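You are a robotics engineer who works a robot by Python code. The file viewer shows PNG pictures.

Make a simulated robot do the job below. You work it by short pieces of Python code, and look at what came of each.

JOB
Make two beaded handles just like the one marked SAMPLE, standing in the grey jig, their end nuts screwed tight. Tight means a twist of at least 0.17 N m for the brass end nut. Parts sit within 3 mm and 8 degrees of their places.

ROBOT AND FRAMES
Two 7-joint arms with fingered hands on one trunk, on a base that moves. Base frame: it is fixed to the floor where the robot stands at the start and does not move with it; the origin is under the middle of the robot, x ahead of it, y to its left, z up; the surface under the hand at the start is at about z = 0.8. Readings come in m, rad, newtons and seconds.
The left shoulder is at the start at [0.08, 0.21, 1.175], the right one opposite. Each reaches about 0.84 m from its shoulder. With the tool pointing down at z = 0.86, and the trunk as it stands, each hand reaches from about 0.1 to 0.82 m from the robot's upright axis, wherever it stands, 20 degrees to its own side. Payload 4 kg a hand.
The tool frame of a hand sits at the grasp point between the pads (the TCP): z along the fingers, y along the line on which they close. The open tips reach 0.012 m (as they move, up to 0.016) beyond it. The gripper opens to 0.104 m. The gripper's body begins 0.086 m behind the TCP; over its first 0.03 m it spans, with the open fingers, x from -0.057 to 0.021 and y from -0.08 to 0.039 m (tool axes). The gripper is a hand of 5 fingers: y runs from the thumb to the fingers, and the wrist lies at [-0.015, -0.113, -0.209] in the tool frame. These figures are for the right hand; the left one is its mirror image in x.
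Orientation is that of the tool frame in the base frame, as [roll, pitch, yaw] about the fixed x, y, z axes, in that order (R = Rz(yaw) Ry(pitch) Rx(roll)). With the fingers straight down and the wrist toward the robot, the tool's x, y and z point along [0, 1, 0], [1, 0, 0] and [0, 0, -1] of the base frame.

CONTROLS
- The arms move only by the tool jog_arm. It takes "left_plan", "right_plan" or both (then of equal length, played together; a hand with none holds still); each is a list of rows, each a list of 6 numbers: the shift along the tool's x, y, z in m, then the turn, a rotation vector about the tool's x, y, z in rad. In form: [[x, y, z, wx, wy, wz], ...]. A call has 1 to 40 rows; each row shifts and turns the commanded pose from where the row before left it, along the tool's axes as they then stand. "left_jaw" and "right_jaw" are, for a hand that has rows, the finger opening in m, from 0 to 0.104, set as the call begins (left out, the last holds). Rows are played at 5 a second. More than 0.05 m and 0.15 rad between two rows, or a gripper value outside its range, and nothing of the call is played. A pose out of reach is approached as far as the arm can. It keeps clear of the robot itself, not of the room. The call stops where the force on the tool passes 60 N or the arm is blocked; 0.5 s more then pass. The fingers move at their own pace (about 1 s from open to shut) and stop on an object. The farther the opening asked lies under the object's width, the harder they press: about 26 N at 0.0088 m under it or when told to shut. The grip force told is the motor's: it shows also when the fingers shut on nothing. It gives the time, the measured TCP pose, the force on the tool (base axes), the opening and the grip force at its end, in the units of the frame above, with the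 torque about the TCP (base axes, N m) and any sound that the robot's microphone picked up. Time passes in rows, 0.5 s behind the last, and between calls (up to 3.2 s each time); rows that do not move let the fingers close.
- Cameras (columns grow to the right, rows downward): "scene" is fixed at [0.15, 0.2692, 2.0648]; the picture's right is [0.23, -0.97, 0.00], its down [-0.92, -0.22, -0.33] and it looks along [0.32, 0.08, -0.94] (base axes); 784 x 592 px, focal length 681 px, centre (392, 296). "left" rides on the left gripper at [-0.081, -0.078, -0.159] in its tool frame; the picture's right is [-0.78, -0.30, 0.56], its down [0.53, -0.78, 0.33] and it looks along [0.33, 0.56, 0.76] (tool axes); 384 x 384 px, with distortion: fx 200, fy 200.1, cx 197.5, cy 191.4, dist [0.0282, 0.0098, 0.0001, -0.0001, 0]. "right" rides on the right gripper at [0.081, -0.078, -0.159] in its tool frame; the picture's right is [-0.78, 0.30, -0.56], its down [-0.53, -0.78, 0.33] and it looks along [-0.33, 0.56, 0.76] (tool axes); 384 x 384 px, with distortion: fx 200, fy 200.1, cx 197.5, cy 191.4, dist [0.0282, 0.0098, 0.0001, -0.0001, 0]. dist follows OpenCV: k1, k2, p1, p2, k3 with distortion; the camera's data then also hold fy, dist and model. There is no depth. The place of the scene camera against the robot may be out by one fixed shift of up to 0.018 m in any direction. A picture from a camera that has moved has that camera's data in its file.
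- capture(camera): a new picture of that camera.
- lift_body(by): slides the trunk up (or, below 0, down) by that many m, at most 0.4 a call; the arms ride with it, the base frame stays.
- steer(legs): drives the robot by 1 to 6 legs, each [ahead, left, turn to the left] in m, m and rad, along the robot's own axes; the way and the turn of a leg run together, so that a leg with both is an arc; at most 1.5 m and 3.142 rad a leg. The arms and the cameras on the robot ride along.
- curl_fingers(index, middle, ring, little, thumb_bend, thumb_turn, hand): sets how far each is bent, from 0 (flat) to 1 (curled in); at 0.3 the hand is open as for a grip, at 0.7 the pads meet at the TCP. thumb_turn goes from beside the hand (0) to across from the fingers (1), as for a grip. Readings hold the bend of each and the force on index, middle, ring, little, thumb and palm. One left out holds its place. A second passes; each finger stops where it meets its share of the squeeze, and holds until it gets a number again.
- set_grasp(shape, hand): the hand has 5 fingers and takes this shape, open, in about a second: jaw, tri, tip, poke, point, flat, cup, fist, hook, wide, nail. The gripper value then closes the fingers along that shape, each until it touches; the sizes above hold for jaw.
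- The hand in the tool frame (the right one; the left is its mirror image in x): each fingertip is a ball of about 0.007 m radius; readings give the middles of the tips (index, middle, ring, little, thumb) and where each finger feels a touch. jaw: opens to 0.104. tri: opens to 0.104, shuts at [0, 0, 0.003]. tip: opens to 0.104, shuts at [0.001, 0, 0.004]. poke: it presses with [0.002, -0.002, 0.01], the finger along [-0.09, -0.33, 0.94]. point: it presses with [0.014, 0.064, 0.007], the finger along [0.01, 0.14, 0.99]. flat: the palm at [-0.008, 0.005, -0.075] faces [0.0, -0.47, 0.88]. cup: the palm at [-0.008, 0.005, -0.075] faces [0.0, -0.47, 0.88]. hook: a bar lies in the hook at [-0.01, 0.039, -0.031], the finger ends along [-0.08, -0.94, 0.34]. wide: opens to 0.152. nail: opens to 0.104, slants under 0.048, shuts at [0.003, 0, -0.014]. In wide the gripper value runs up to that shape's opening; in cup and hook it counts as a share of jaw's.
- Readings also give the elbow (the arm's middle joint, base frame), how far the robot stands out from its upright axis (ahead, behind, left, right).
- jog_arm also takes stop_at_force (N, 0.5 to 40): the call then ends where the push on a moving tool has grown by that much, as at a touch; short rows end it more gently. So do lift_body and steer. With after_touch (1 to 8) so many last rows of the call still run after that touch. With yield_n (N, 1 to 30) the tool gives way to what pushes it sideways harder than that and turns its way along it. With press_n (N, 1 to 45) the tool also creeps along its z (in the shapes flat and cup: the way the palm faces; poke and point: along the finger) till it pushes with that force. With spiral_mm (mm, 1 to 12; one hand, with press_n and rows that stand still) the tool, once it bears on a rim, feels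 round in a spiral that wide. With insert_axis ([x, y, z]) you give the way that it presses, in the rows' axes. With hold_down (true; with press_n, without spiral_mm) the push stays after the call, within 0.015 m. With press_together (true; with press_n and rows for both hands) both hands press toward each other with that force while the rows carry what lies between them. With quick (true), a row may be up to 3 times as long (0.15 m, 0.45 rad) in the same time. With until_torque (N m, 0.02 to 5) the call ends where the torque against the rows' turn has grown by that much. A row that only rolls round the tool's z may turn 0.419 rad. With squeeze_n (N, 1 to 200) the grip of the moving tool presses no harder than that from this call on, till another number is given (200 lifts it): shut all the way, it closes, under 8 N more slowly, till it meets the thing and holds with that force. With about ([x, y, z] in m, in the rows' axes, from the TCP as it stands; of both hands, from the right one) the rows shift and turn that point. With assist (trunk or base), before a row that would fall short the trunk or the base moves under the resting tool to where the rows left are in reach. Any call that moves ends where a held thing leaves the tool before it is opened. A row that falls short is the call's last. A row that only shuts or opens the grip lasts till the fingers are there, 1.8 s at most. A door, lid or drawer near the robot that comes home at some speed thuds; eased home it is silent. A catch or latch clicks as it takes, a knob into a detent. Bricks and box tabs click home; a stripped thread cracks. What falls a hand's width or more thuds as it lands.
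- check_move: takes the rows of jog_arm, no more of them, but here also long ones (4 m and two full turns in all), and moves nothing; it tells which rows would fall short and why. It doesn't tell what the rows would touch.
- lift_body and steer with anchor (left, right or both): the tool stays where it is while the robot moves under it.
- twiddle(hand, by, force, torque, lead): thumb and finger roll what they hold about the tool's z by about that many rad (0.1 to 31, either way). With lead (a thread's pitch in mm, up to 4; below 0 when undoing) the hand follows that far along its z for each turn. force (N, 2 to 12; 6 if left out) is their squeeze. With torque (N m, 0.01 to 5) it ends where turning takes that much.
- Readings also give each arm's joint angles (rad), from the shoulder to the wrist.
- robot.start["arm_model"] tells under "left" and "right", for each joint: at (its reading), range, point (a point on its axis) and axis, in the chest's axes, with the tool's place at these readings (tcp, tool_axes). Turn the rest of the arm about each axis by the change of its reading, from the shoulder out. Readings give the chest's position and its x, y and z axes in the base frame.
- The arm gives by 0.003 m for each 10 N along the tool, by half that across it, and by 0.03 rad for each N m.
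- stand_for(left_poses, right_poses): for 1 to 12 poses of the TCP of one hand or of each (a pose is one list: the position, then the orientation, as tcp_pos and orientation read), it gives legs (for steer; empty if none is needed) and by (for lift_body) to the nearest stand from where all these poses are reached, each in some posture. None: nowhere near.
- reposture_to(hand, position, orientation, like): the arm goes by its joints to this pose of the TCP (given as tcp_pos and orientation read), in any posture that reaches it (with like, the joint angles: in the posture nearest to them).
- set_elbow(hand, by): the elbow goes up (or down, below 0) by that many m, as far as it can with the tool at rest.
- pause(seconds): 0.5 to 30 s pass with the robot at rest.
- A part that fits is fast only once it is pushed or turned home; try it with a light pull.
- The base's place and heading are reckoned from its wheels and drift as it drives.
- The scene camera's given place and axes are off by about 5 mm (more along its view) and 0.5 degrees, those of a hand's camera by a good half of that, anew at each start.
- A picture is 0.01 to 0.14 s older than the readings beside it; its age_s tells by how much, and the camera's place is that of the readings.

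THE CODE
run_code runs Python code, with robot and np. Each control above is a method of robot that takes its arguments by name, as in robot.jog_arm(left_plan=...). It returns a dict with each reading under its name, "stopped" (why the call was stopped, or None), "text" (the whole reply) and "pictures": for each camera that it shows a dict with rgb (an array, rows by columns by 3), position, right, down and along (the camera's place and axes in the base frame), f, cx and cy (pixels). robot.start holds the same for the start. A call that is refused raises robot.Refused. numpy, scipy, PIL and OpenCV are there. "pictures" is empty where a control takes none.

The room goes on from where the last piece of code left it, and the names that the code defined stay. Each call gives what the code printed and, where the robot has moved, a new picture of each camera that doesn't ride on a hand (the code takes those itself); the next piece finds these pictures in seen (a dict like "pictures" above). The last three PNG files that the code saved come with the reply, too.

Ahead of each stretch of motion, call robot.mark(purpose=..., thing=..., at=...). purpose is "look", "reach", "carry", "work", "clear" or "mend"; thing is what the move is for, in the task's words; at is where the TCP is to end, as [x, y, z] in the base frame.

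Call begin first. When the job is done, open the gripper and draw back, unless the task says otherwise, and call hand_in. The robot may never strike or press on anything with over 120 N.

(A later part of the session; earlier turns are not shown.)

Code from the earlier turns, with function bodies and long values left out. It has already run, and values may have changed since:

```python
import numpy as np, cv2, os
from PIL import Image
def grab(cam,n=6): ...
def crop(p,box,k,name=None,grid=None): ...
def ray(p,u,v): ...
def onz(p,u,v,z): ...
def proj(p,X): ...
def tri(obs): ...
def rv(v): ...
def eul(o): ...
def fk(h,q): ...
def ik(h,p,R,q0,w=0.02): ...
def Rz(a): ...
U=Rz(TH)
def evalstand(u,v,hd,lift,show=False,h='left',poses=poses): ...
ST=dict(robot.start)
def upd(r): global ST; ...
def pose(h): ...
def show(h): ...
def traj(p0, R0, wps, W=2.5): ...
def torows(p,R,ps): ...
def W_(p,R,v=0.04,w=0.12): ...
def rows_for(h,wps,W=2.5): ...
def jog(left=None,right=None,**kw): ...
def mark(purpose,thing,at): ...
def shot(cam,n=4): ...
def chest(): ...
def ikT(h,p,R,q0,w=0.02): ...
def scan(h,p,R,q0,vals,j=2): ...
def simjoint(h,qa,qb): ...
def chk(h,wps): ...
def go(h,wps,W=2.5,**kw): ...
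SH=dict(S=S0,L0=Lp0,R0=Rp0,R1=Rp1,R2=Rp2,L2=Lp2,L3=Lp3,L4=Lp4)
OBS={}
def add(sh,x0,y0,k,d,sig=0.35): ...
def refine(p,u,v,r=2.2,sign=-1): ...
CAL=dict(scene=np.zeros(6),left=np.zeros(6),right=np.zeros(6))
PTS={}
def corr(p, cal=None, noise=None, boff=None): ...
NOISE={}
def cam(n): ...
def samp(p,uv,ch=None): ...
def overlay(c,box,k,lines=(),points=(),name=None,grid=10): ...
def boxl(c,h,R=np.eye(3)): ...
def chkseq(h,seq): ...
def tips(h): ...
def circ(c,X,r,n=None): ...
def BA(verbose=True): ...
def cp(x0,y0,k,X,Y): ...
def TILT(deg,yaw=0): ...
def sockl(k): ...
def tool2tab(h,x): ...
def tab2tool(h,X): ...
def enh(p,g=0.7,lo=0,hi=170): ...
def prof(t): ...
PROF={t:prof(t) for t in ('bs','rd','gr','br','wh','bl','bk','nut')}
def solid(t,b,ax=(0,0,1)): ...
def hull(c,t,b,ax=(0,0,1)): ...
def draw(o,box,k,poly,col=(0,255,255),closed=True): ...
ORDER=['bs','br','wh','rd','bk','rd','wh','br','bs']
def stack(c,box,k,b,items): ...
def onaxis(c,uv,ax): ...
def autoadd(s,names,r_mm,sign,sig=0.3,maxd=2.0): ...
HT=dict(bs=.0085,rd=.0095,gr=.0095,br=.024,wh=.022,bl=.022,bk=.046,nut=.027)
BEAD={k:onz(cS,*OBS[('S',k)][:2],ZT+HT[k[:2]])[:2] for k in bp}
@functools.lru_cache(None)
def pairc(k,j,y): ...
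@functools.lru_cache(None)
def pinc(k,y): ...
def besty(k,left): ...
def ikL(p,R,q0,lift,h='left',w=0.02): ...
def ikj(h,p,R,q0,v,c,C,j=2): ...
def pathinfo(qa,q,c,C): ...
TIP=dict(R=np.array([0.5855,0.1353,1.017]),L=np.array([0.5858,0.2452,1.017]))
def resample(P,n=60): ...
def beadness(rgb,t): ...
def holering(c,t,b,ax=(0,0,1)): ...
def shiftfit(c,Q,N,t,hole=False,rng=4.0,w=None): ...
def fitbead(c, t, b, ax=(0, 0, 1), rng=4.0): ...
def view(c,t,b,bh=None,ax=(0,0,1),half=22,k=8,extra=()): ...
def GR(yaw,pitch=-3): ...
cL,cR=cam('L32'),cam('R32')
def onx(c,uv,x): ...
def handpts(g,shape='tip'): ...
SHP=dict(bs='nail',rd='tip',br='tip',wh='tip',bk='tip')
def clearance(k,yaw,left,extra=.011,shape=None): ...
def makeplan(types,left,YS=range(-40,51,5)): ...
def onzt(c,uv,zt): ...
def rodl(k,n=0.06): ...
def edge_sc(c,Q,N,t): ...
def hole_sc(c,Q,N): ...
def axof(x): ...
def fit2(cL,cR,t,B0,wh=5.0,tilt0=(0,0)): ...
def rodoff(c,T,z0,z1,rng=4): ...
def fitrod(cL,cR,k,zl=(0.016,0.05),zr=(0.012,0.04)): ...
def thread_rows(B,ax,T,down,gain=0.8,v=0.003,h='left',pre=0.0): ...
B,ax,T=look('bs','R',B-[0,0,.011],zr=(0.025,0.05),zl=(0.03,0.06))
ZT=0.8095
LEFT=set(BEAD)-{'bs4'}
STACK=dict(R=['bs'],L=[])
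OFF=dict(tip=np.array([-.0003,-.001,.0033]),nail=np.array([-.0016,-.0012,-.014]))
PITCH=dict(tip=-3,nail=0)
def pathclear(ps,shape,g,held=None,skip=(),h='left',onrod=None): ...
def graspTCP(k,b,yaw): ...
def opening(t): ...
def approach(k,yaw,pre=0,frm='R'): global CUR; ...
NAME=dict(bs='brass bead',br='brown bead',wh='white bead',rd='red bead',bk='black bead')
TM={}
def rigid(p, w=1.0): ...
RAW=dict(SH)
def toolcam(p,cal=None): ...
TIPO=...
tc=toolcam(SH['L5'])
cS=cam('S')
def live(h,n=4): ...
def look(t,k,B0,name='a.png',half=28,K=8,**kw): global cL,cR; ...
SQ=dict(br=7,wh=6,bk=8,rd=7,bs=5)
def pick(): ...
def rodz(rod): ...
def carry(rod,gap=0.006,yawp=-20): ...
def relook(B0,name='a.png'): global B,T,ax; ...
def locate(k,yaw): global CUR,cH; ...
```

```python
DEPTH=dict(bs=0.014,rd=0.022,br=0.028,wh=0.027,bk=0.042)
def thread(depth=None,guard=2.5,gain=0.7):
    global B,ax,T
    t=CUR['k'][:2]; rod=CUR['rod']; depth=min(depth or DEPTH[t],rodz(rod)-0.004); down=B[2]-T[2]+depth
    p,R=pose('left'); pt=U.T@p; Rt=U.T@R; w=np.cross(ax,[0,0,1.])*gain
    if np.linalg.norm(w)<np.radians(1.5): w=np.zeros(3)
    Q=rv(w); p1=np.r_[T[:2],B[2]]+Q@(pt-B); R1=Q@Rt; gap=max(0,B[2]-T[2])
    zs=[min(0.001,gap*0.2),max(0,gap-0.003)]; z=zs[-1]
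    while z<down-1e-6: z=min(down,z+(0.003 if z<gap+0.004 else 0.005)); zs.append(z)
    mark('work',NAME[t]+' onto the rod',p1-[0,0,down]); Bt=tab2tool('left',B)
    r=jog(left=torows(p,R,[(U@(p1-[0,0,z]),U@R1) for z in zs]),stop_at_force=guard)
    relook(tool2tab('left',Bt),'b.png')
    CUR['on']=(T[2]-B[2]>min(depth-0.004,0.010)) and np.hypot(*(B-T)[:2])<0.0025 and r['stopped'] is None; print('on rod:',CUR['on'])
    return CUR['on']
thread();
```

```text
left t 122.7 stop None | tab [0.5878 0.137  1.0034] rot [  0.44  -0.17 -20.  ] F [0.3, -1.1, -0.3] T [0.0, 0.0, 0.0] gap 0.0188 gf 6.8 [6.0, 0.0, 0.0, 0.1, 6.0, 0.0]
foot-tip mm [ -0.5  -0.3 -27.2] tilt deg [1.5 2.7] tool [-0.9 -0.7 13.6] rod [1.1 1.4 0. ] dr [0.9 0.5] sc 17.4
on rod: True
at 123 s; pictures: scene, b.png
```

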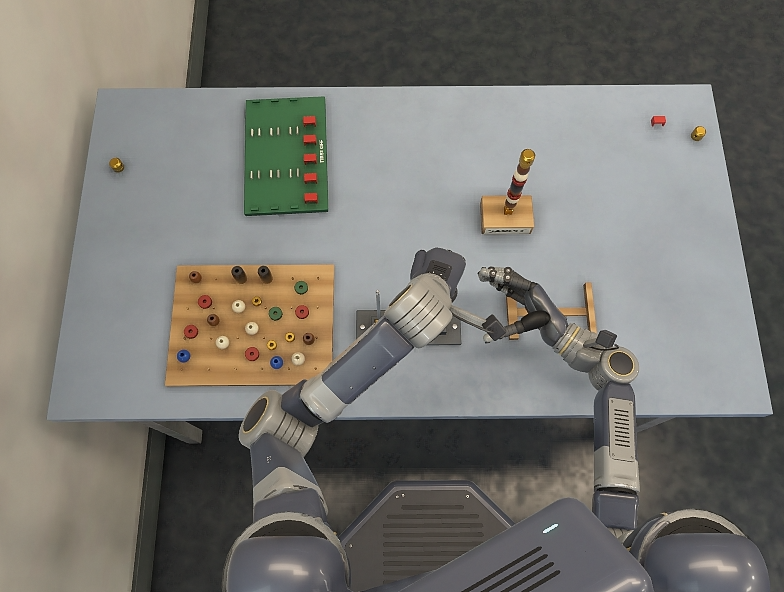

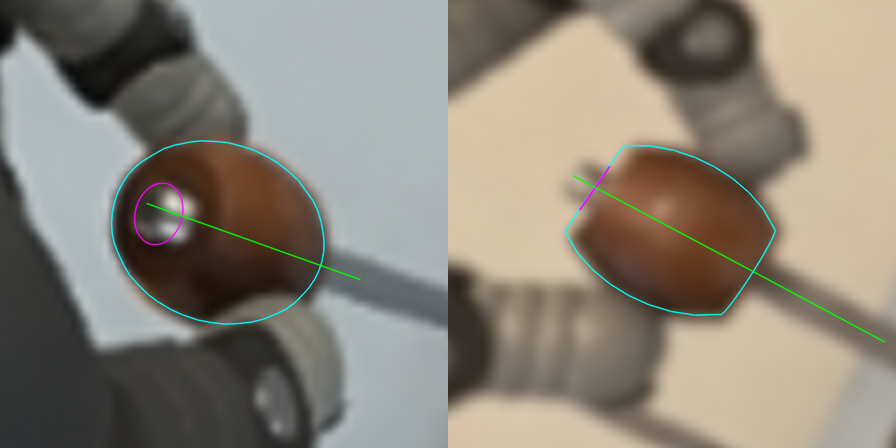

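```python
STACK['R'].append('br')
PLAN=list(makeplan((ORDER*2)[2:],LEFT,range(-35,41,5))); print(PLAN)
def nxt():
    k,yaw,_=PLAN[0]; t=k[:2]; frm=CUR['rod']; pre=3
    if SHP[t]!=ST['left_shape']:
        mark('clear',NAME[CUR['k'][:2]]+' on the rod',tool2tab('left',[0,0,0])); r=upd(robot.set_grasp(shape=SHP[t],hand='left')); pre=0
    approach(k,yaw,pre,frm); PLAN.pop(0)
nxt()
```

```text
[('wh2', -30, 9), ('rd4', 0, 14), ('bk1', 5, 19), ('rd3', 35, 15), ('wh1', 5, 22), ('br3', -35, 13), ('bs1', 15, 7), ('bs3', -25, 6), ('br4', 30, 12), ('wh3', 5, 24), ('rd1', -20, 17), ('bk2', 5, 34), ('rd2', -35, 10), ('wh4', -5, 11), ('br1', 5, 34), ('bs2', 10, 7)]
clear (0.0094, 'wh2') rows 17
left t 128.0 stop None | tab [0.5834 0.4866 0.8486] rot [ -1.    -2.59 -30.3 ] F [0.4, 0.0, -0.4] T [0.01, -0.01, 0.01] gap 0.0368 gf 0.1 [0.1, 0.0, 0.0, 0.0, 0.0, 0.1]
[1.114, 0.466, -0.681, 1.389, 0.86, -1.347, -0.967] []
wh2 sil [0.6 0.2] hole [-0.5 -0.5] scores 6.1 0.30
at 128 s; pictures: scene, h.png
```

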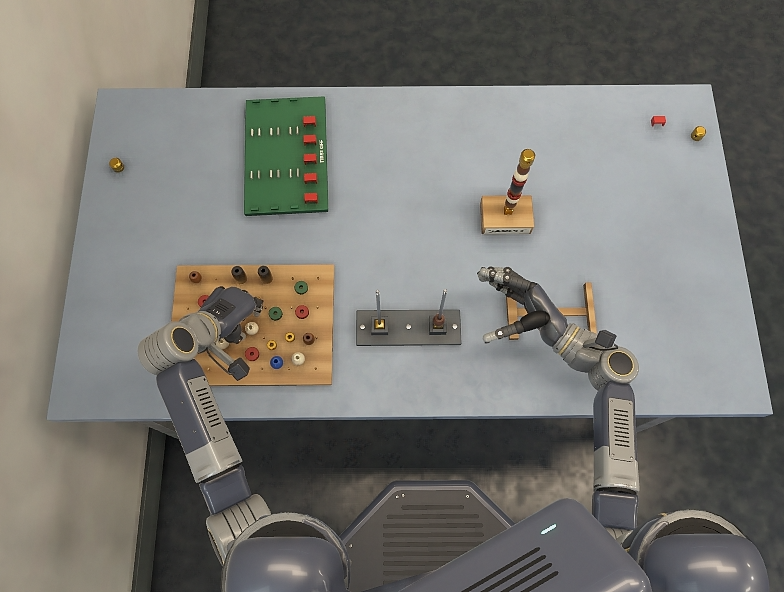

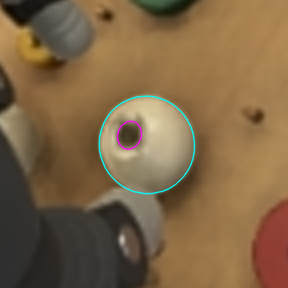

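```python
pick(); carry('R');
```

```text
left t 129.5 stop None | tab [0.5844 0.4862 0.8239] rot [ -0.93  -3.03 -29.78] F [0.2, 0.5, 0.2] T [0.01, 0.03, 0.02] gap 0.0368 gf 0.0 [0.0, 0.0, 0.1, 0.1, 0.1, 0.0]
left t 131.7 stop None | tab [0.5864 0.4865 0.8245] rot [ -0.93  -3.03 -29.78] F [0.2, 0.3, -0.4] T [-0.01, -0.01, -0.01] gap 0.0174 gf 6.7 [5.7, 0.1, 0.0, 0.1, 5.7, 0.1]
touch [[-0.0012, 0.0115, 0.0043], [0.0, -0.0137, 0.0035]]
Traceback (most recent call last):
  File "code81", line 2, in <module>
    pick(); carry('R');
    ~~~~^^
  File "code77", line 38, in pick
    assert f[0]>2 and f[4]>2 and w-0.007<r['left_finger_gap']<w+0.002,'grip'
           ^^^^^^^^^^^^^^^^^^^^^^^^^^^^^^^^^^^^^^^^^^^^^^^^^^^^^^^^^^
AssertionError: grip
at 132 s; pictures: scene
```

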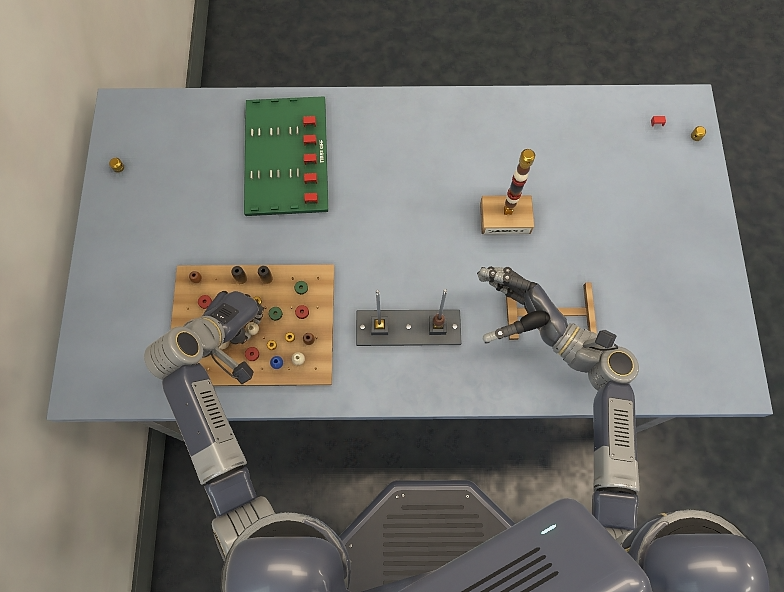

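```python
def gripcheck(r):
    t=CUR['k'][:2]; tc=r.get('left_touch'); f=r['left_finger forces']; w=2*PROF[t][:,1].max()
    assert tc and tc[0] and tc[4] and f[0]>2 and f[4]>2 and abs(tc[0][1]-tc[4][1]-w)<0.005,'grip'
    CUR['foot']=tab2tool('left',CUR['b']); CUR['foot'][1]=(tc[0][1]+tc[4][1])/2+(0.0006 if SHP[t]=='tip' else 0); CUR['foot'][0]=0.5*CUR['foot'][0]+0.5*OFF[SHP[t]][0]
    if t=='bs': CUR['foot'][2]=-0.0025
def pick():
    k=CUR['k']; t=k[:2]; assert CUR['ok']; g,Rg=graspTCP(k,CUR['b'],CUR['yaw']); mark('reach',NAME[t],g)
    z0=tool2tab('left',[0,0,0])[2]
    if t in('bs','rd'):
        zs=g[2]+(0.0035 if t=='bs' else 0.001)
        go('left',[W_([g[0],g[1],z0-0.008],Rg,0.008),W_([g[0],g[1],zs],Rg,0.01)],W=1.5)
        if t=='bs': jog(left=[[0.]*6]*3,press_n=3)
        r=jog(left=[[0.]*6]*3,left_jaw=0.0,squeeze_n=SQ[t],press_n=3)
    else:
        go('left',[W_([g[0],g[1],z0-0.008],Rg,0.008),W_(g,Rg,0.01)],W=1.5)
        r=jog(left=[[0.]*6],left_jaw=0.0,squeeze_n=SQ[t])
    print('touch',[x for x in (r.get('left_touch') or []) if x],'tips',np.array(r['left_fingertips'])[[0,4]].tolist()); gripcheck(r); return r
gripcheck(ST); carry('R');
```

```text
clear (0.0128, 'R') rows 18
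left t 136.1 stop None | tab [0.5852 0.1362 1.0365] rot [ -0.47  -3.29 -20.11] F [0.2, -0.1, 1.4] T [0.03, 0.01, 0.0] gap 0.0203 gf 5.9 [5.7, 0.0, 0.0, 0.0, 5.7, 0.0]
foot-tip mm [-2.2  1.1  4.8] tilt deg [-2.5 -2.9] tool [ 0.3 -1.5 14.6] rod [0.7 0.3 0. ] dr [0.4 0.2] sc 7.4
at 136 s; pictures: scene, a.png
```

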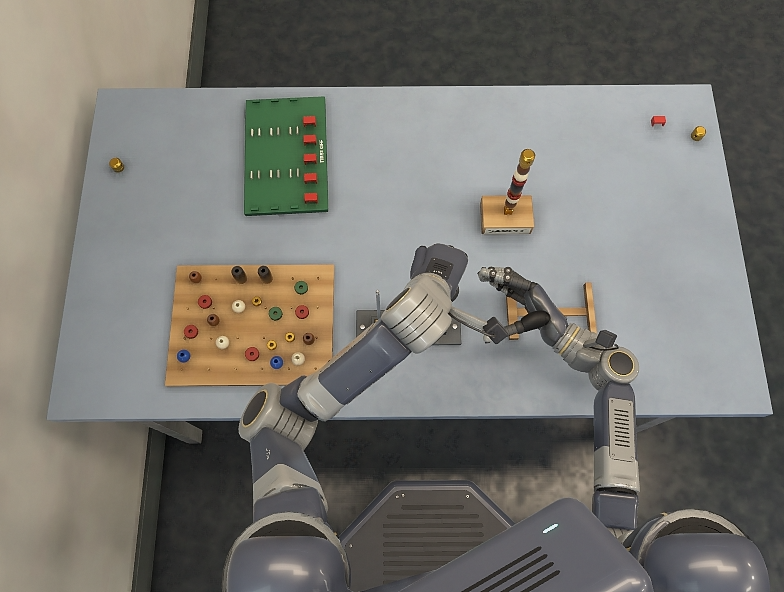

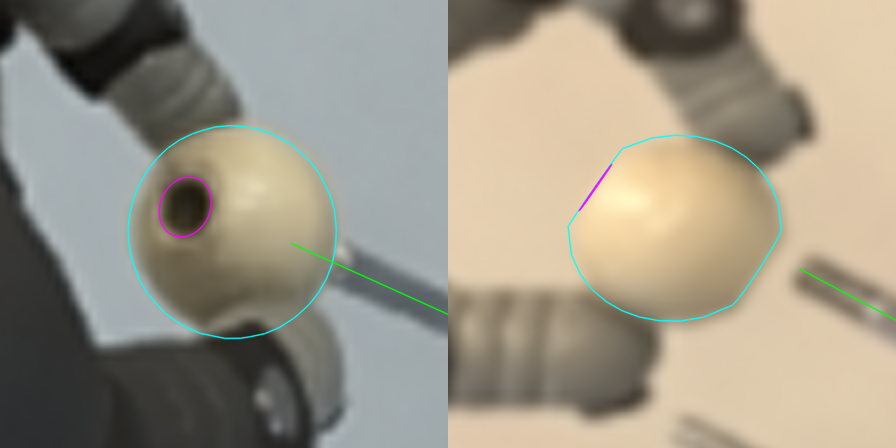

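```python
z=np.linspace(0,.0216,13); PROF['wh']=PROF['bl']=np.c_[z,np.sqrt(.0121**2-(z-.0108)**2)]
relook(B)
assert np.hypot(*(B-T)[:2])<0.004
thread();
```

```text
foot-tip mm [-2.8 -1.2  5.1] tilt deg [-1.1  3. ] tool [-2.  -1.2 14.3] rod [0.7 0.3 0. ] dr [0.6 0.3] sc 7.5
left t 138.5 stop None | tab [0.5852 0.1355 1.0035] rot [  1.76  -1.93 -20.14] F [0.2, 0.1, 0.8] T [-0.01, 0.02, 0.0] gap 0.0199 gf 5.9 [5.7, 0.0, 0.0, 0.0, 5.6, 0.0]
foot-tip mm [ -0.9   0.3 -30.1] tilt deg [ 0.5 -6.9] tool [ 0.3 -0.9 16.6] rod [-0.3  0.9  0. ] dr [-0.8 -0.4] sc 7.0
on rod: True
at 139 s; pictures: scene, a.png, b.png
```

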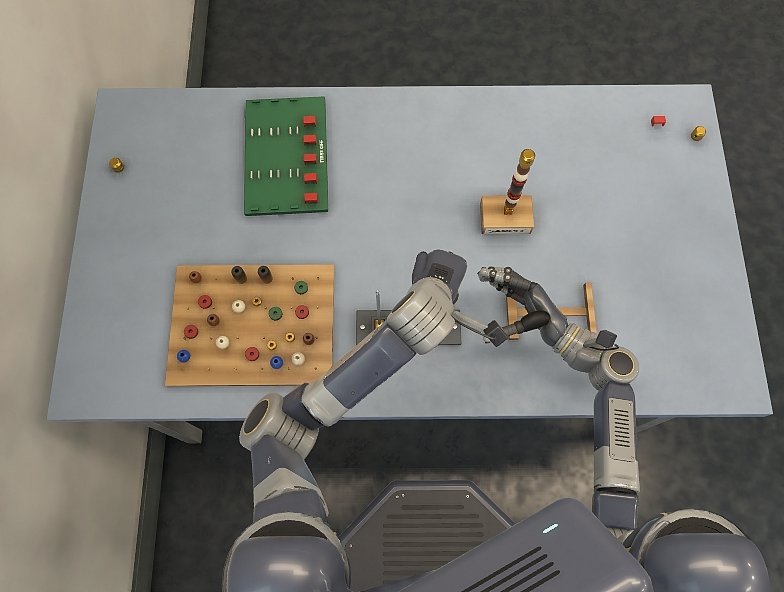

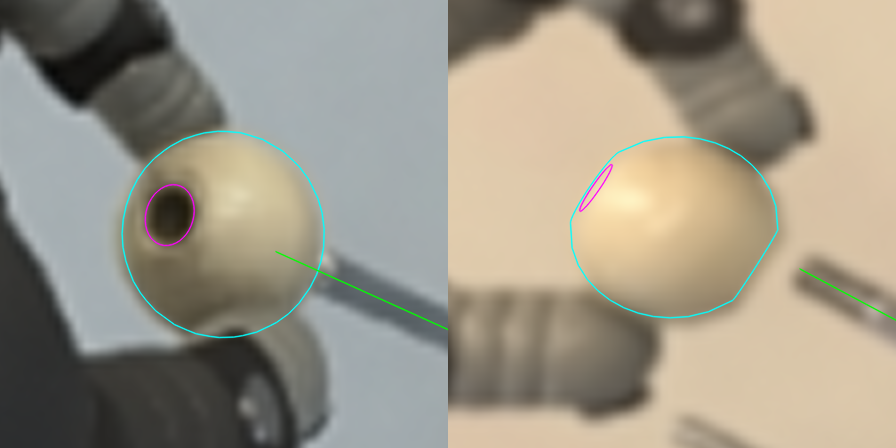

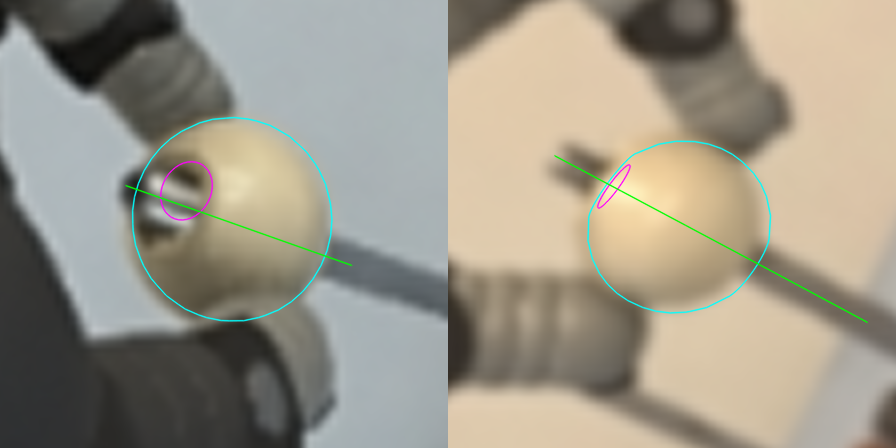

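```python
STACK['R'].append('wh'); nxt()
```

```text
clear (0.0094, 'rd4') rows 17
left t 144.4 stop None | tab [0.5384 0.4851 0.8365] rot [ 0.06 -3.01  0.11] F [0.3, -1.4, 0.3] T [0.0, -0.01, -0.01] gap 0.0352 gf 0.0 [0.0, 0.1, 0.1, 0.0, 0.0, 0.1]
[1.218, 0.096, -0.649, 1.717, 0.429, -1.196, -0.585] ['heard: thud']
rd4 sil [ 0.8 -0.8] hole [-0. -1.] scores 5.6 0.36
at 144 s; pictures: scene, h.png
```

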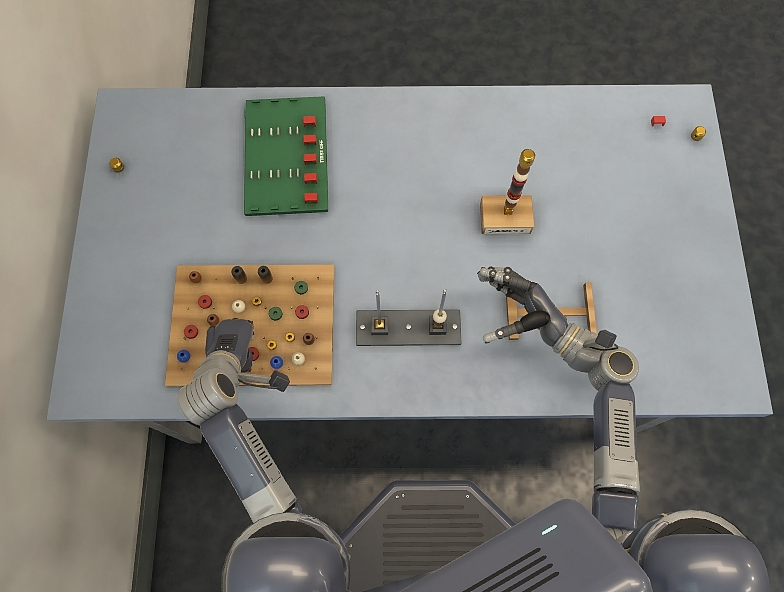

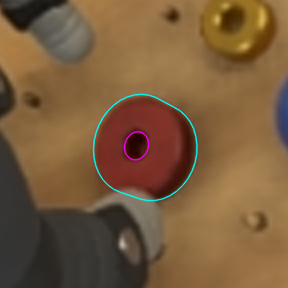

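```python
def pick():
    k=CUR['k']; t=k[:2]; assert CUR['ok']; g,Rg=graspTCP(k,CUR['b'],CUR['yaw']); mark('reach',NAME[t],g)
    z0=tool2tab('left',[0,0,0])[2]
    if t in('bs','rd'):
        zs=g[2]+(0.003 if t=='bs' else 0.0015)
        go('left',[W_([g[0],g[1],z0-0.006],Rg,0.008),W_([g[0],g[1],zs],Rg,0.01)],W=1.5)
        jog(left=[[0.]*6]*3,press_n=3.5)
        r=jog(left=[[0.]*6]*3,left_jaw=0.0,squeeze_n=SQ[t],press_n=3.5)
    else:
        go('left',[W_([g[0],g[1],z0-0.008],Rg,0.008),W_(g,Rg,0.01)],W=1.5)
        r=jog(left=[[0.]*6],left_jaw=0.0,squeeze_n=SQ[t])
    print('touch',[x for x in (r.get('left_touch') or []) if x],'tips',np.array(r['left_fingertips'])[[0,4]].tolist()); gripcheck(r); return r
pick(); print(CUR['foot'])
c=live('left'); Image.fromarray(view(c,'rd',tool2tab('left',CUR['foot']),half=28,k=7)).save('a.png')
```

```text
left t 145.6 stop None | tab [0.5363 0.485  0.8211] rot [ 0.06 -3.01  0.11] F [-0.5, 0.4, 1.9] T [-0.03, 0.02, 0.0] gap 0.0356 gf 0.1 [0.0, 0.0, 0.0, 0.0, 1.2, 0.1]
left t 146.3 stop None | tab [0.536  0.4845 0.8209] rot [ 0.23 -2.84  0.11] F [0.0, 0.4, 2.8] T [-0.04, 0.12, -0.02] gap 0.0357 gf 0.0 [0.0, 0.0, 0.1, 0.0, 3.5, 0.0]
left t 148.2 stop None | tab [0.5359 0.4846 0.8212] rot [ 0.23 -3.13  0.11] F [0.2, 0.5, 2.9] T [-0.04, -0.02, 0.04] gap 0.0181 gf 7.1 [7.6, 0.0, 0.0, 0.1, 7.2, 0.1]
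touch [[0.0003, 0.0104, 0.0058], [-0.0003, -0.016, 0.0051]] tips [[-0.0009, 0.0143, 0.0031], [0.0006, -0.0206, 0.0029]]
[-0.0006 -0.0022  0.0117]
at 148 s; pictures: scene, a.png
```

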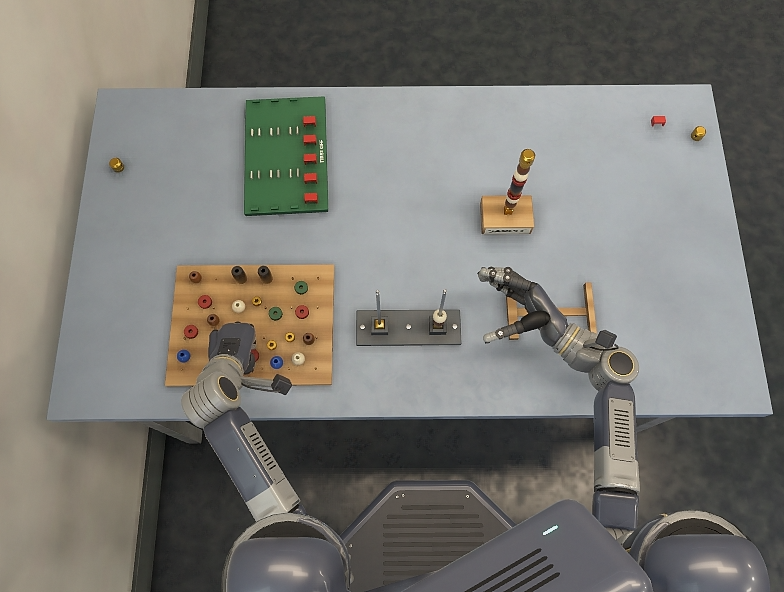

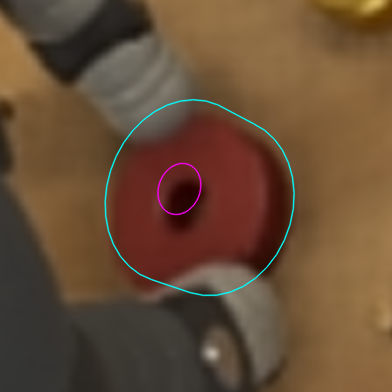

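```python
mark('carry','red bead to the right rod',[0.586,0.135,1.03])
p=tool2tab('left',[0,0,0]); Rt=U.T@pose('left')[1]
r=go('left',[W_(p+[0,0,0.010],Rt,0.005)],W=1); print(r.get('left_touch'),np.array(r['left_fingertips'])[[0,4]].tolist())
c=live('left'); Image.fromarray(view(c,'rd',tool2tab('left',CUR['foot']),half=28,k=7)).save('a.png')
```

```text
left t 149.5 stop None | tab [0.5361 0.4845 0.8313] rot [ 0.17 -3.07 -0.  ] F [-0.5, 0.0, 1.5] T [0.0, 0.01, 0.02] gap 0.0136 gf 4.5 [1.4, 0.1, 0.0, 0.1, 1.4, 0.0]
[[-0.0034, 0.0049, 0.0097], None, None, None, [0.0005, -0.0082, 0.0052]] [[-0.0027, 0.005, 0.0021], [0.0004, -0.0144, 0.0024]]
at 150 s; pictures: scene, a.png
```

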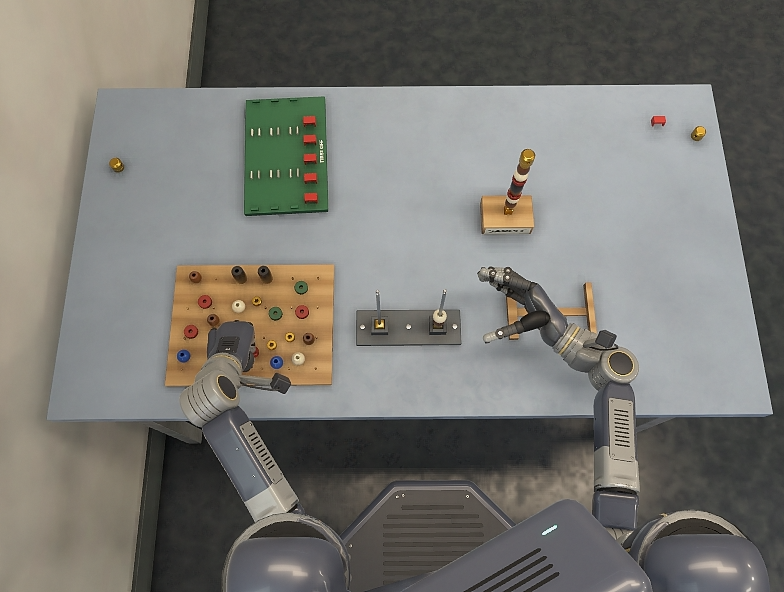

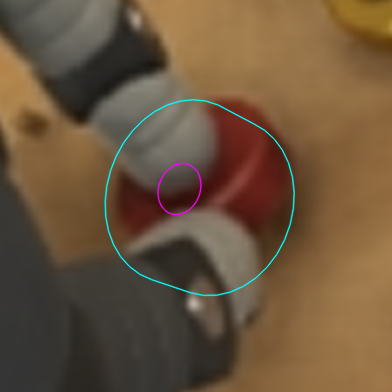

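```python
mark('mend','red bead that slipped from the pinch',[0.536,0.4845,0.86])
p=tool2tab('left',[0,0,0])
rows=[[0.]*6]*3+rows_for('left',[W_([p[0],p[1],0.862],GR(0,0),0.012)],1.5)
r=jog(left=rows,left_jaw=0.036)
SHP['rd']='nail'
r=upd(robot.set_grasp(shape='nail',hand='left'))
locate('rd4',0)
print([(y,[round(x*1000) if not isinstance(x,str) else x for x in clearance('rd4',y,LEFT)]) for y in range(-30,31,5)])
```

```text
left t 152.4 stop None | tab [0.5358 0.4847 0.8598] rot [-0.29 -0.09  0.17] F [0.2, 0.0, -0.7] T [0.03, 0.02, 0.02] gap 0.0371 gf 0.1 [0.0, 0.0, 0.0, 0.0, 0.1, 0.0]
rd4 sil [1.5 1.8] hole [0.9 1. ] scores 5.7 0.36
[(-30, [7, 'bs3', -1]), (-25, [10, 'bs3', 0]), (-20, [12, 'bs3', 2]), (-15, [12, 'wh3', 4]), (-10, [12, 'wh3', 6]), (-5, [13, 'wh3', 9]), (0, [13, 'wh3', 11]), (5, [13, 'wh3', 10]), (10, [13, 'wh3', 7]), (15, [13, 'wh3', 5]), (20, [12, 'wh3', 2]), (25, [12, 'wh3', 0]), (30, [13, 'wh3', -1])]
at 154 s; pictures: scene, h.png
```

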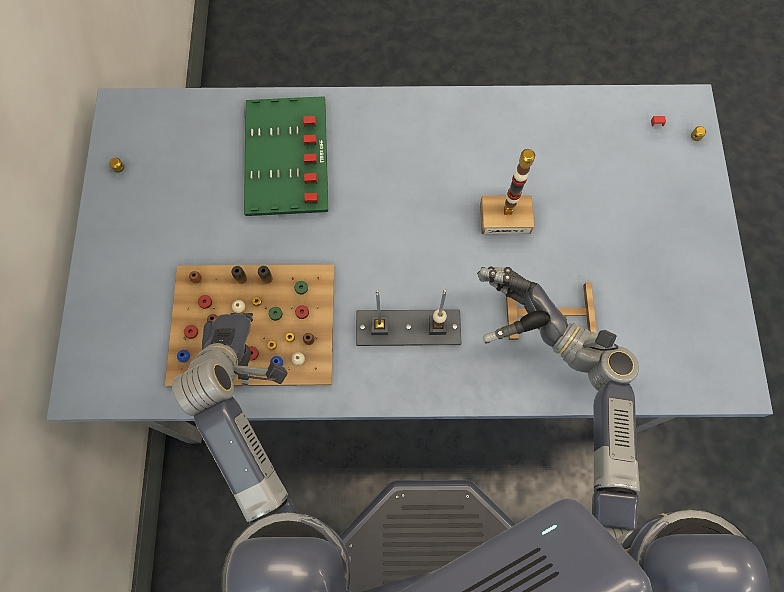

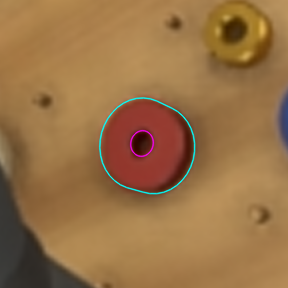

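```python
SQ['rd']=5; BEAD['rd4']=CUR['b'][:2].copy()
g,Rg=graspTCP('rd4',CUR['b'],0)
r=go('left',[W_([g[0],g[1],0.845],Rg,0.004),W_([g[0],g[1],0.822],Rg,0.008)],W=1.5,left_jaw=0.035); print(np.array(r['left_fingertips'])[[0,4]].tolist())
locate('rd4',0)
pick()
mark('carry','red bead to the right rod',[0.586,0.135,1.02])
p=tool2tab('left',[0,0,0]); Rt=U.T@pose('left')[1]
r=go('left',[W_(p+[0,0,0.014],Rt,0.007)],W=1); print(r.get('left_touch'),np.array(r['left_fingertips'])[[0,4]].tolist(),CUR['foot'])
c=live('left'); Image.fromarray(view(c,'rd',tool2tab('left',CUR['foot']),half=28,k=7)).save('a.png')
```

```text
left t 158.1 stop None | tab [0.5387 0.487  0.823 ] rot [-0.17  0.03 -0.11] F [0.4, 0.4, 0.1] T [0.05, -0.02, 0.03] gap 0.0362 gf 0.0 [0.0, 0.1, 0.0, 0.0, 0.0, 0.0]
[[-0.0026, 0.0245, -0.0144], [-0.0011, -0.0261, -0.0147]]
rd4 sil [ 1.5 -0.6] hole [ 0.9 -1.1] scores 6.0 0.36
left t 159.3 stop None | tab [0.5391 0.488  0.8038] rot [ 0.29  0.15 -0.11] F [-0.1, -0.8, 0.7] T [0.01, 0.02, -0.01] gap 0.0362 gf 0.1 [0.0, 0.0, 0.0, 0.1, 0.1, 0.1]
left t 160.3 stop None | tab [0.5384 0.4866 0.8017] rot [ 0.29  0.03 -0.23] F [1.0, -0.6, 3.6] T [0.01, -0.05, 0.04] gap 0.0363 gf 0.0 [2.5, 0.0, 0.0, 0.1, 0.1, 0.0]
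left t 162.0 stop None | tab [0.5382 0.4866 0.8014] rot [ 0.34 -0.09 -0.11] F [-0.4, 1.0, 2.5] T [-0.03, -0.05, -0.02] gap 0.0224 gf 5.0 [7.1, 0.0, 0.0, 0.1, 5.1, 0.0]
touch [[-0.0029, 0.0131, -0.0111], [-0.0013, -0.0138, -0.0149]] tips [[-0.0032, 0.0181, -0.0138], [-0.0016, -0.0191, -0.0152]]
left t 163.1 stop None | tab [0.5379 0.4884 0.811 ] rot [ 0.34  0.03 -0.11] F [0.1, -0.1, 0.1] T [0.0, -0.03, 0.04] gap 0.0208 gf 2.9 [3.3, 0.1, 0.0, 0.0, 3.2, 0.0]
[[-0.0009, 0.0135, -0.0129], None, None, None, [-0.0014, -0.0134, -0.0136]] [[-0.0022, 0.018, -0.013], [-0.0016, -0.0191, -0.0152]] [-0.0015 -0.0003 -0.0081]
at 163 s; pictures: scene, h.png, a.png
```

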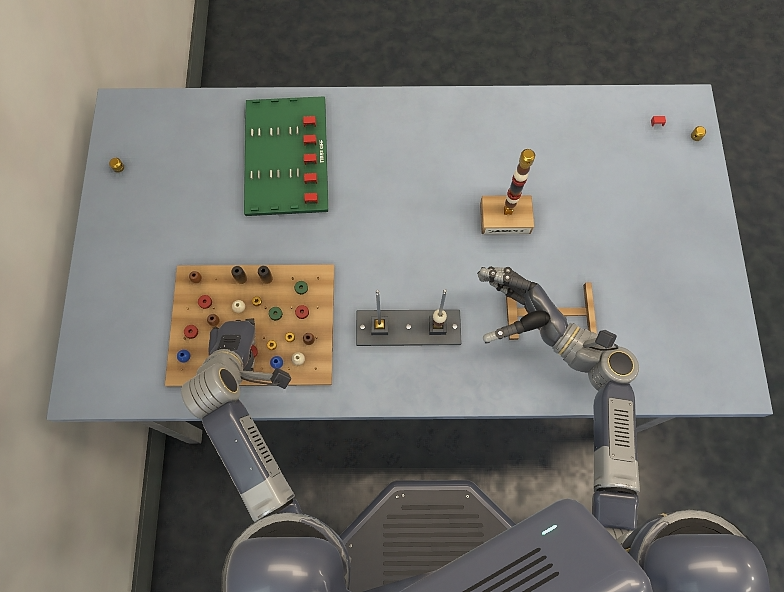

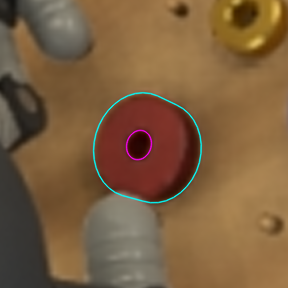

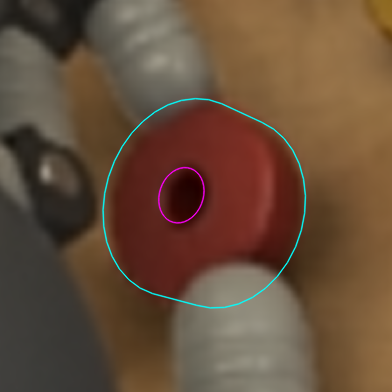

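```python
DEPTH['rd']=0.012
carry('R');
```

```text
clear (0.0153, 'R') rows 19
left t 167.4 stop None | tab [0.5882 0.1355 1.0174] rot [ -0.46   0.05 -19.94] F [0.6, 1.1, -0.7] T [0.0, -0.03, -0.01] gap 0.0207 gf 3.3 [3.0, 0.0, 0.0, 0.0, 3.0, 0.1]
foot-tip mm [2.1 0.8 6. ] tilt deg [ 3.7 -1.1] tool [-0.1  0.1 -5.6] rod [-0.2 -0.8  0. ] dr [-1.  -0.5] sc 18.5
at 167 s; pictures: scene, a.png
```

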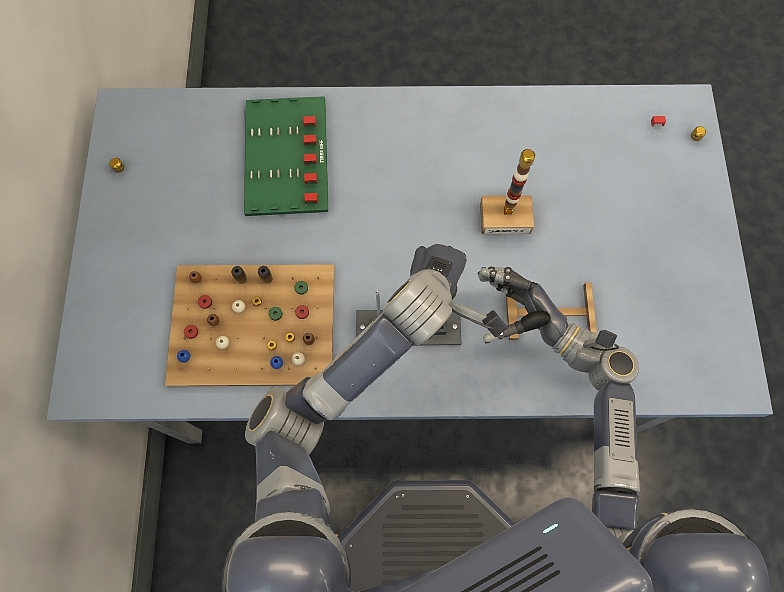

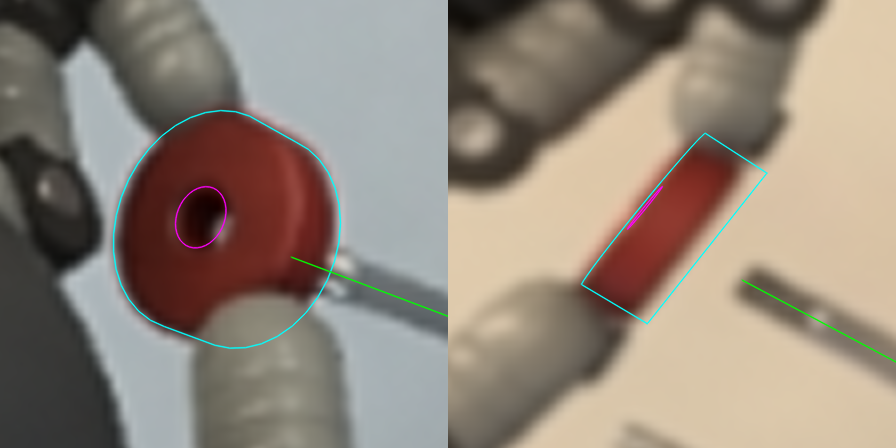

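```python
PROF['rd']=np.array([[0,.012],[.001,.0129],[.0078,.0129],[.0088,.012]]); HT['rd']=0.0088
relook(B,None); assert np.hypot(*(B-T)[:2])<0.004
thread();
```

```text
foot-tip mm [1.5 0.5 7.7] tilt deg [ 2.2 -1. ] tool [-0.6 -0.4 -7.3] rod [-0.2 -0.8  0. ] dr [0.1 0. ] sc 20.8
left t 169.0 stop None | tab [0.5851 0.1348 0.9991] rot [ -0.65  -1.38 -19.99] F [0.1, 0.2, 0.0] T [0.03, 0.02, 0.0] gap 0.0207 gf 3.1 [3.0, 0.0, 0.1, 0.0, 3.1, 0.0]
foot-tip mm [ -0.5  -0.7 -12.6] tilt deg [0.3 0.4] tool [ 0.6  1.  -5.3] rod [0.3 0.5 0. ] dr [-0.3 -0.2] sc 18.6
on rod: True
at 169 s; pictures: scene, b.png
```

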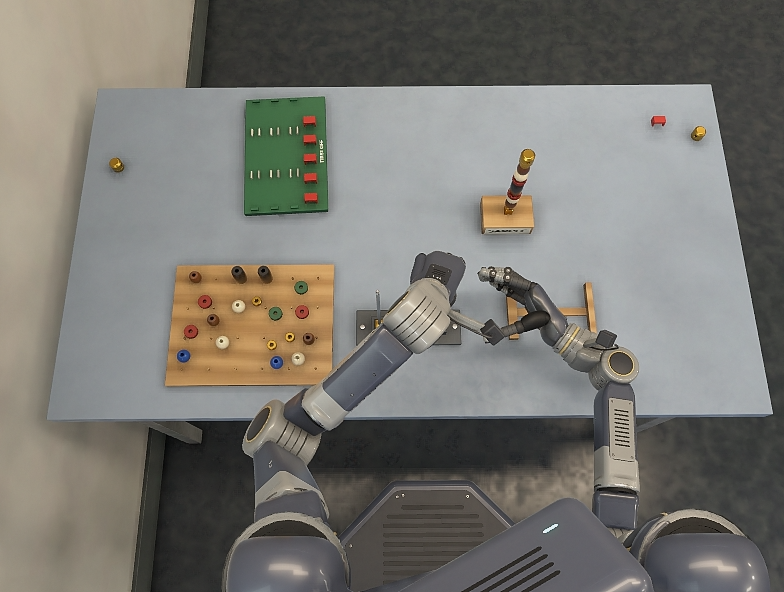

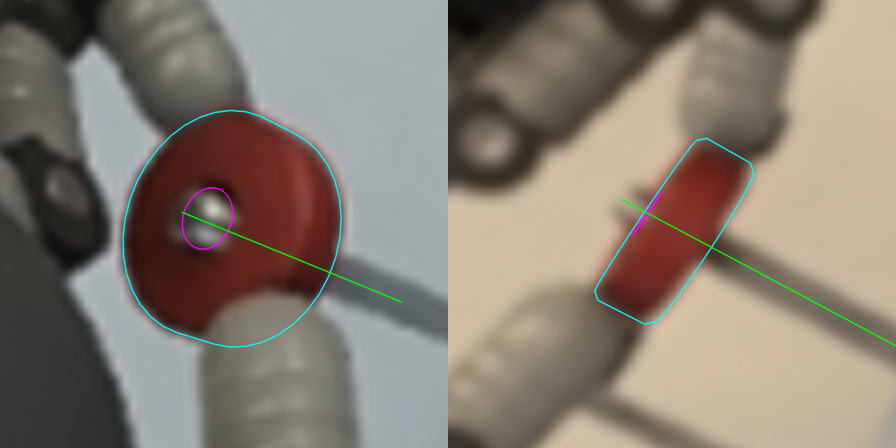

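```python
STACK['R'].append('rd')
PLAN=list(makeplan((ORDER*2)[4:],LEFT,range(-35,41,5))); print(PLAN)
nxt()
```

```text
[('bk1', 5, 20), ('rd3', 40, 14), ('wh4', 40, 8), ('br1', -15, 16), ('bs2', 10, 7), ('bs3', -35, 11), ('br3', -30, 12), ('wh3', 5, 23), ('rd1', 0, 16), ('bk2', 5, 20), ('rd2', -35, 13), ('wh1', 5, 22), ('br4', 5, 20), ('bs1', -5, 16)]
clear (0.0094, 'bk1') rows 18
left t 174.2 stop None | tab [0.688  0.5153 0.8695] rot [-0.16 -2.91  4.93] F [-0.4, -0.3, -0.2] T [0.04, -0.03, 0.0] gap 0.033 gf 0.1 [0.0, 0.0, 0.0, 0.1, 0.0, 0.0]
[0.827, 0.628, -0.625, 1.23, 0.463, -1.059, -0.157] []
bk1 sil [-0.4 -0.1] hole [-1.2 -0.6] scores 7.8 0.45
at 174 s; pictures: scene, h.png
```

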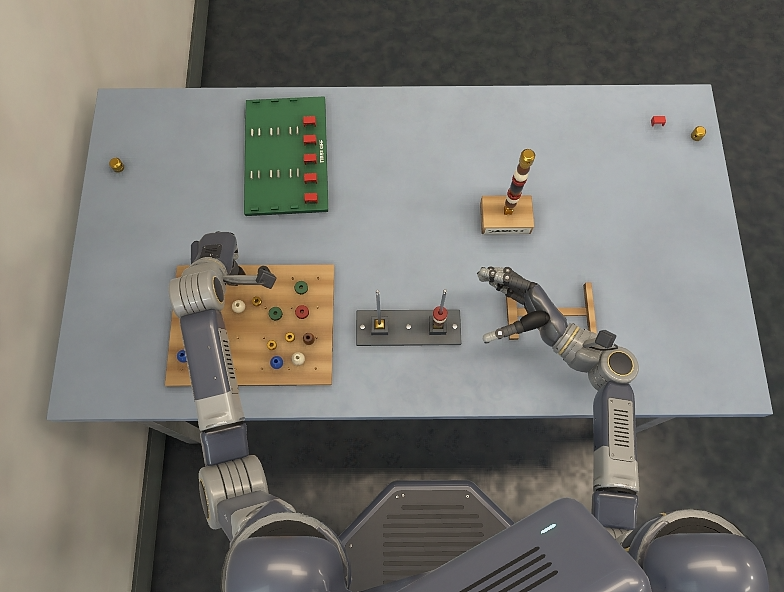

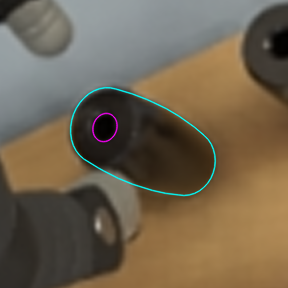

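```python
def carry(rod,gap=0.006,yawp=-20):
    k=CUR['k']; t=k[:2]; sh=SHP[t]; p,R=pose('left'); pt=U.T@p; Rt=U.T@R; foot=CUR['foot']
    Rp=GR(yawp,PITCH[sh]); t0=TIP[rod]+[0,0,gap]-Rp@foot; zc=max(1.043 if sh=='tip' else 1.035,t0[2]+0.012)
    mid=np.array([0.586+(pt[0]-0.586)*0.3,min(0.345,pt[1]-0.04),zc-0.003])
    wp=[W_(pt+[0,0,0.014],Rt,0.008),W_(pt+[0,0,0.06],Rt,0.025),W_(mid,GR(yawp+(CUR['yaw']-yawp)*0.4,PITCH[sh]),0.04),W_([t0[0],t0[1],zc],Rp,0.04 if rod=='R' else 0.03),W_(t0,Rp,0.012)]
    held=np.array([[*(foot-[0,0,z]),r_] for z,r_ in ((.004,.004),(HT[t]/2,min(HT[t]/2,PROF[t][:,1].max())))]+[[*(foot+[dx,dy,-.003]),.003] for dx,dy in 0.01*np.array([[1,0],[-1,0],[0,1],[0,-1]])])
    ps=traj(p,R,wp); cl=pathclear(ps[2:-2],sh,ST['left_finger_gap'],held,skip=(k,)); print('clear',cl,'rows',len(ps)); assert cl[0]>0.002
    mark('carry',NAME[t]+' to the %s rod'%dict(R='right',L='left')[rod],t0)
    r=go('left',wp); CUR['rod']=rod
    assert r['stopped'] is None
    LEFT.discard(k); print([x for x in (r.get('left_touch') or []) if x])
    return relook(tool2tab('left',foot))
pick(); carry('R');
```

```text
left t 175.4 stop None | tab [0.6889 0.514  0.8393] rot [ 0.3  -2.89  4.98] F [-0.4, -0.4, 0.8] T [0.0, 0.0, -0.02] gap 0.033 gf 0.2 [0.1, 0.0, 0.0, 0.0, 0.0, 0.0]
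left t 176.5 stop None | tab [0.6895 0.5142 0.8392] rot [ 0.41 -2.88  4.98] F [0.6, 0.4, 0.3] T [-0.02, 0.02, 0.0] gap 0.0202 gf 8.2 [4.7, 0.1, 0.1, 0.0, 4.9, 0.1]
touch [[0.0013, 0.0114, 0.004], [0.0008, -0.0122, 0.0024]] tips [[0.0006, 0.0168, 0.0035], [0.0006, -0.0167, 0.0033]]
clear (0.0128, 'R') rows 19
left t 180.9 stop None | tab [0.5837 0.1351 1.0526] rot [ -0.7   -3.01 -19.76] F [-0.1, -0.8, -1.0] T [0.01, 0.0, 0.01] gap 0.019 gf 8.5 [6.4, 0.0, 0.1, 0.1, 6.7, 0.1]
[[0.0009, 0.0122, 0.0046], [0.0008, -0.0113, 0.0025]]
foot-tip mm [-1.8  1.6  3.3] tilt deg [ 0.3 -0.1] tool [ 3.4 -0.5 32.3] rod [1.5 0.8 0. ] dr [-3.  -1.6] sc 19.5
at 181 s; pictures: scene, a.png
```

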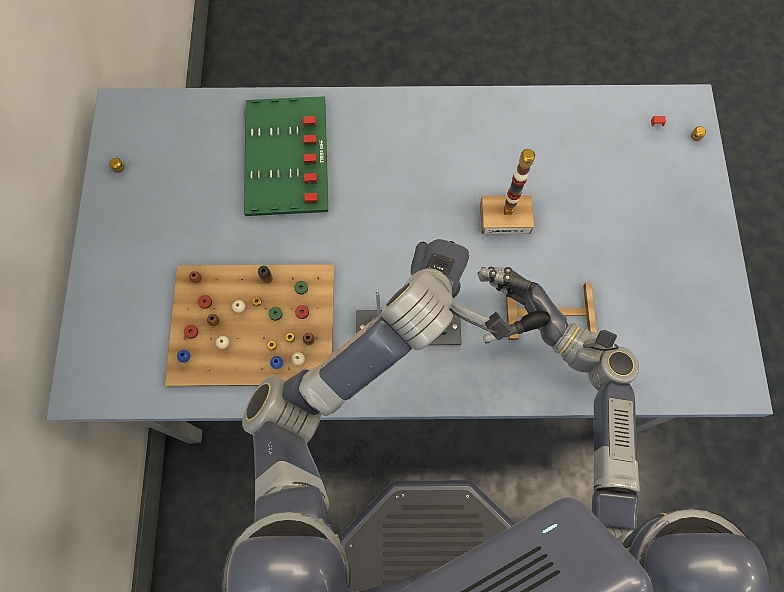

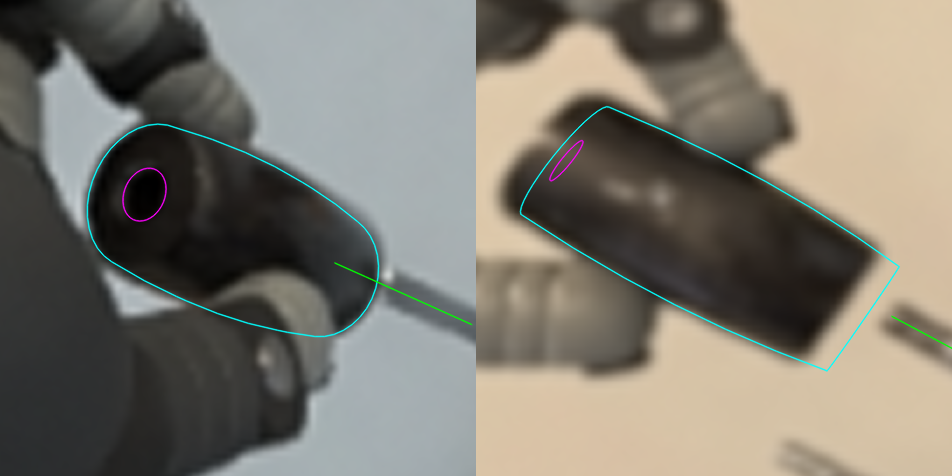

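```python
z=np.linspace(0,.046,7); PROF['bk']=np.c_[z,.0114-.0017*((z-.023)/.023)**2]
def look(t,k,B0,name='a.png',half=28,K=8,**kw):
    global cL,cR
    cL,cR=live('left'),live('right',6)
    B,ax,dr,sc=fit2(cL,cR,t,B0); T,ss=fitrod(cL,cR,k,**kw); L=np.linspace(T,T-[0,0,.05],6)
    dn=proj(cR,B+[0,0,.001])[0]-proj(cR,B)[0]; B2=B+[0,0,0.001*(dr@dn)/(dn@dn)]
    print('foot-tip mm',np.round((B2-T)*1000,1),'tilt deg',np.round(np.degrees(ax[:2]),1),'tool',np.round(tab2tool('left',B2)*1000,1),'rod',np.round((T-TIP[k])*1000,1),'dz',round((B2-B)[2]*1000,1),'sc',round(sc,1))
    if name: Image.fromarray(np.hstack([view(c,t,b_,None,ax,half,K,[L]) for c,b_ in((cL,B),(cR,B2))])).save(name)
    return B2,ax,T
relook(B+[0,0,.003]); assert np.hypot(*(B-T)[:2])<0.004 and np.degrees(np.hypot(*ax[:2]))<5
thread();
```

```text
foot-tip mm [-1.4  1.9  7. ] tilt deg [ 0.1 -0.4] tool [ 3.7 -0.1 28.7] rod [1.4 0.7 0. ] dz 3.8 sc 20.0
left t 183.8 stop None | tab [0.5857 0.1338 1.0042] rot [ -0.7   -3.01 -19.76] F [-0.1, 0.3, 1.2] T [0.04, 0.01, 0.01] gap 0.0196 gf 8.2 [6.4, 0.0, 0.1, 0.1, 6.6, 0.0]
foot-tip mm [  0.4   0.9 -43.5] tilt deg [ 0.1 -0.6] tool [ 3.1 -0.7 30.7] rod [ 0.8 -0.   0. ] dz 1.4 sc 18.6
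on rod: True
at 184 s; pictures: scene, a.png, b.png
```

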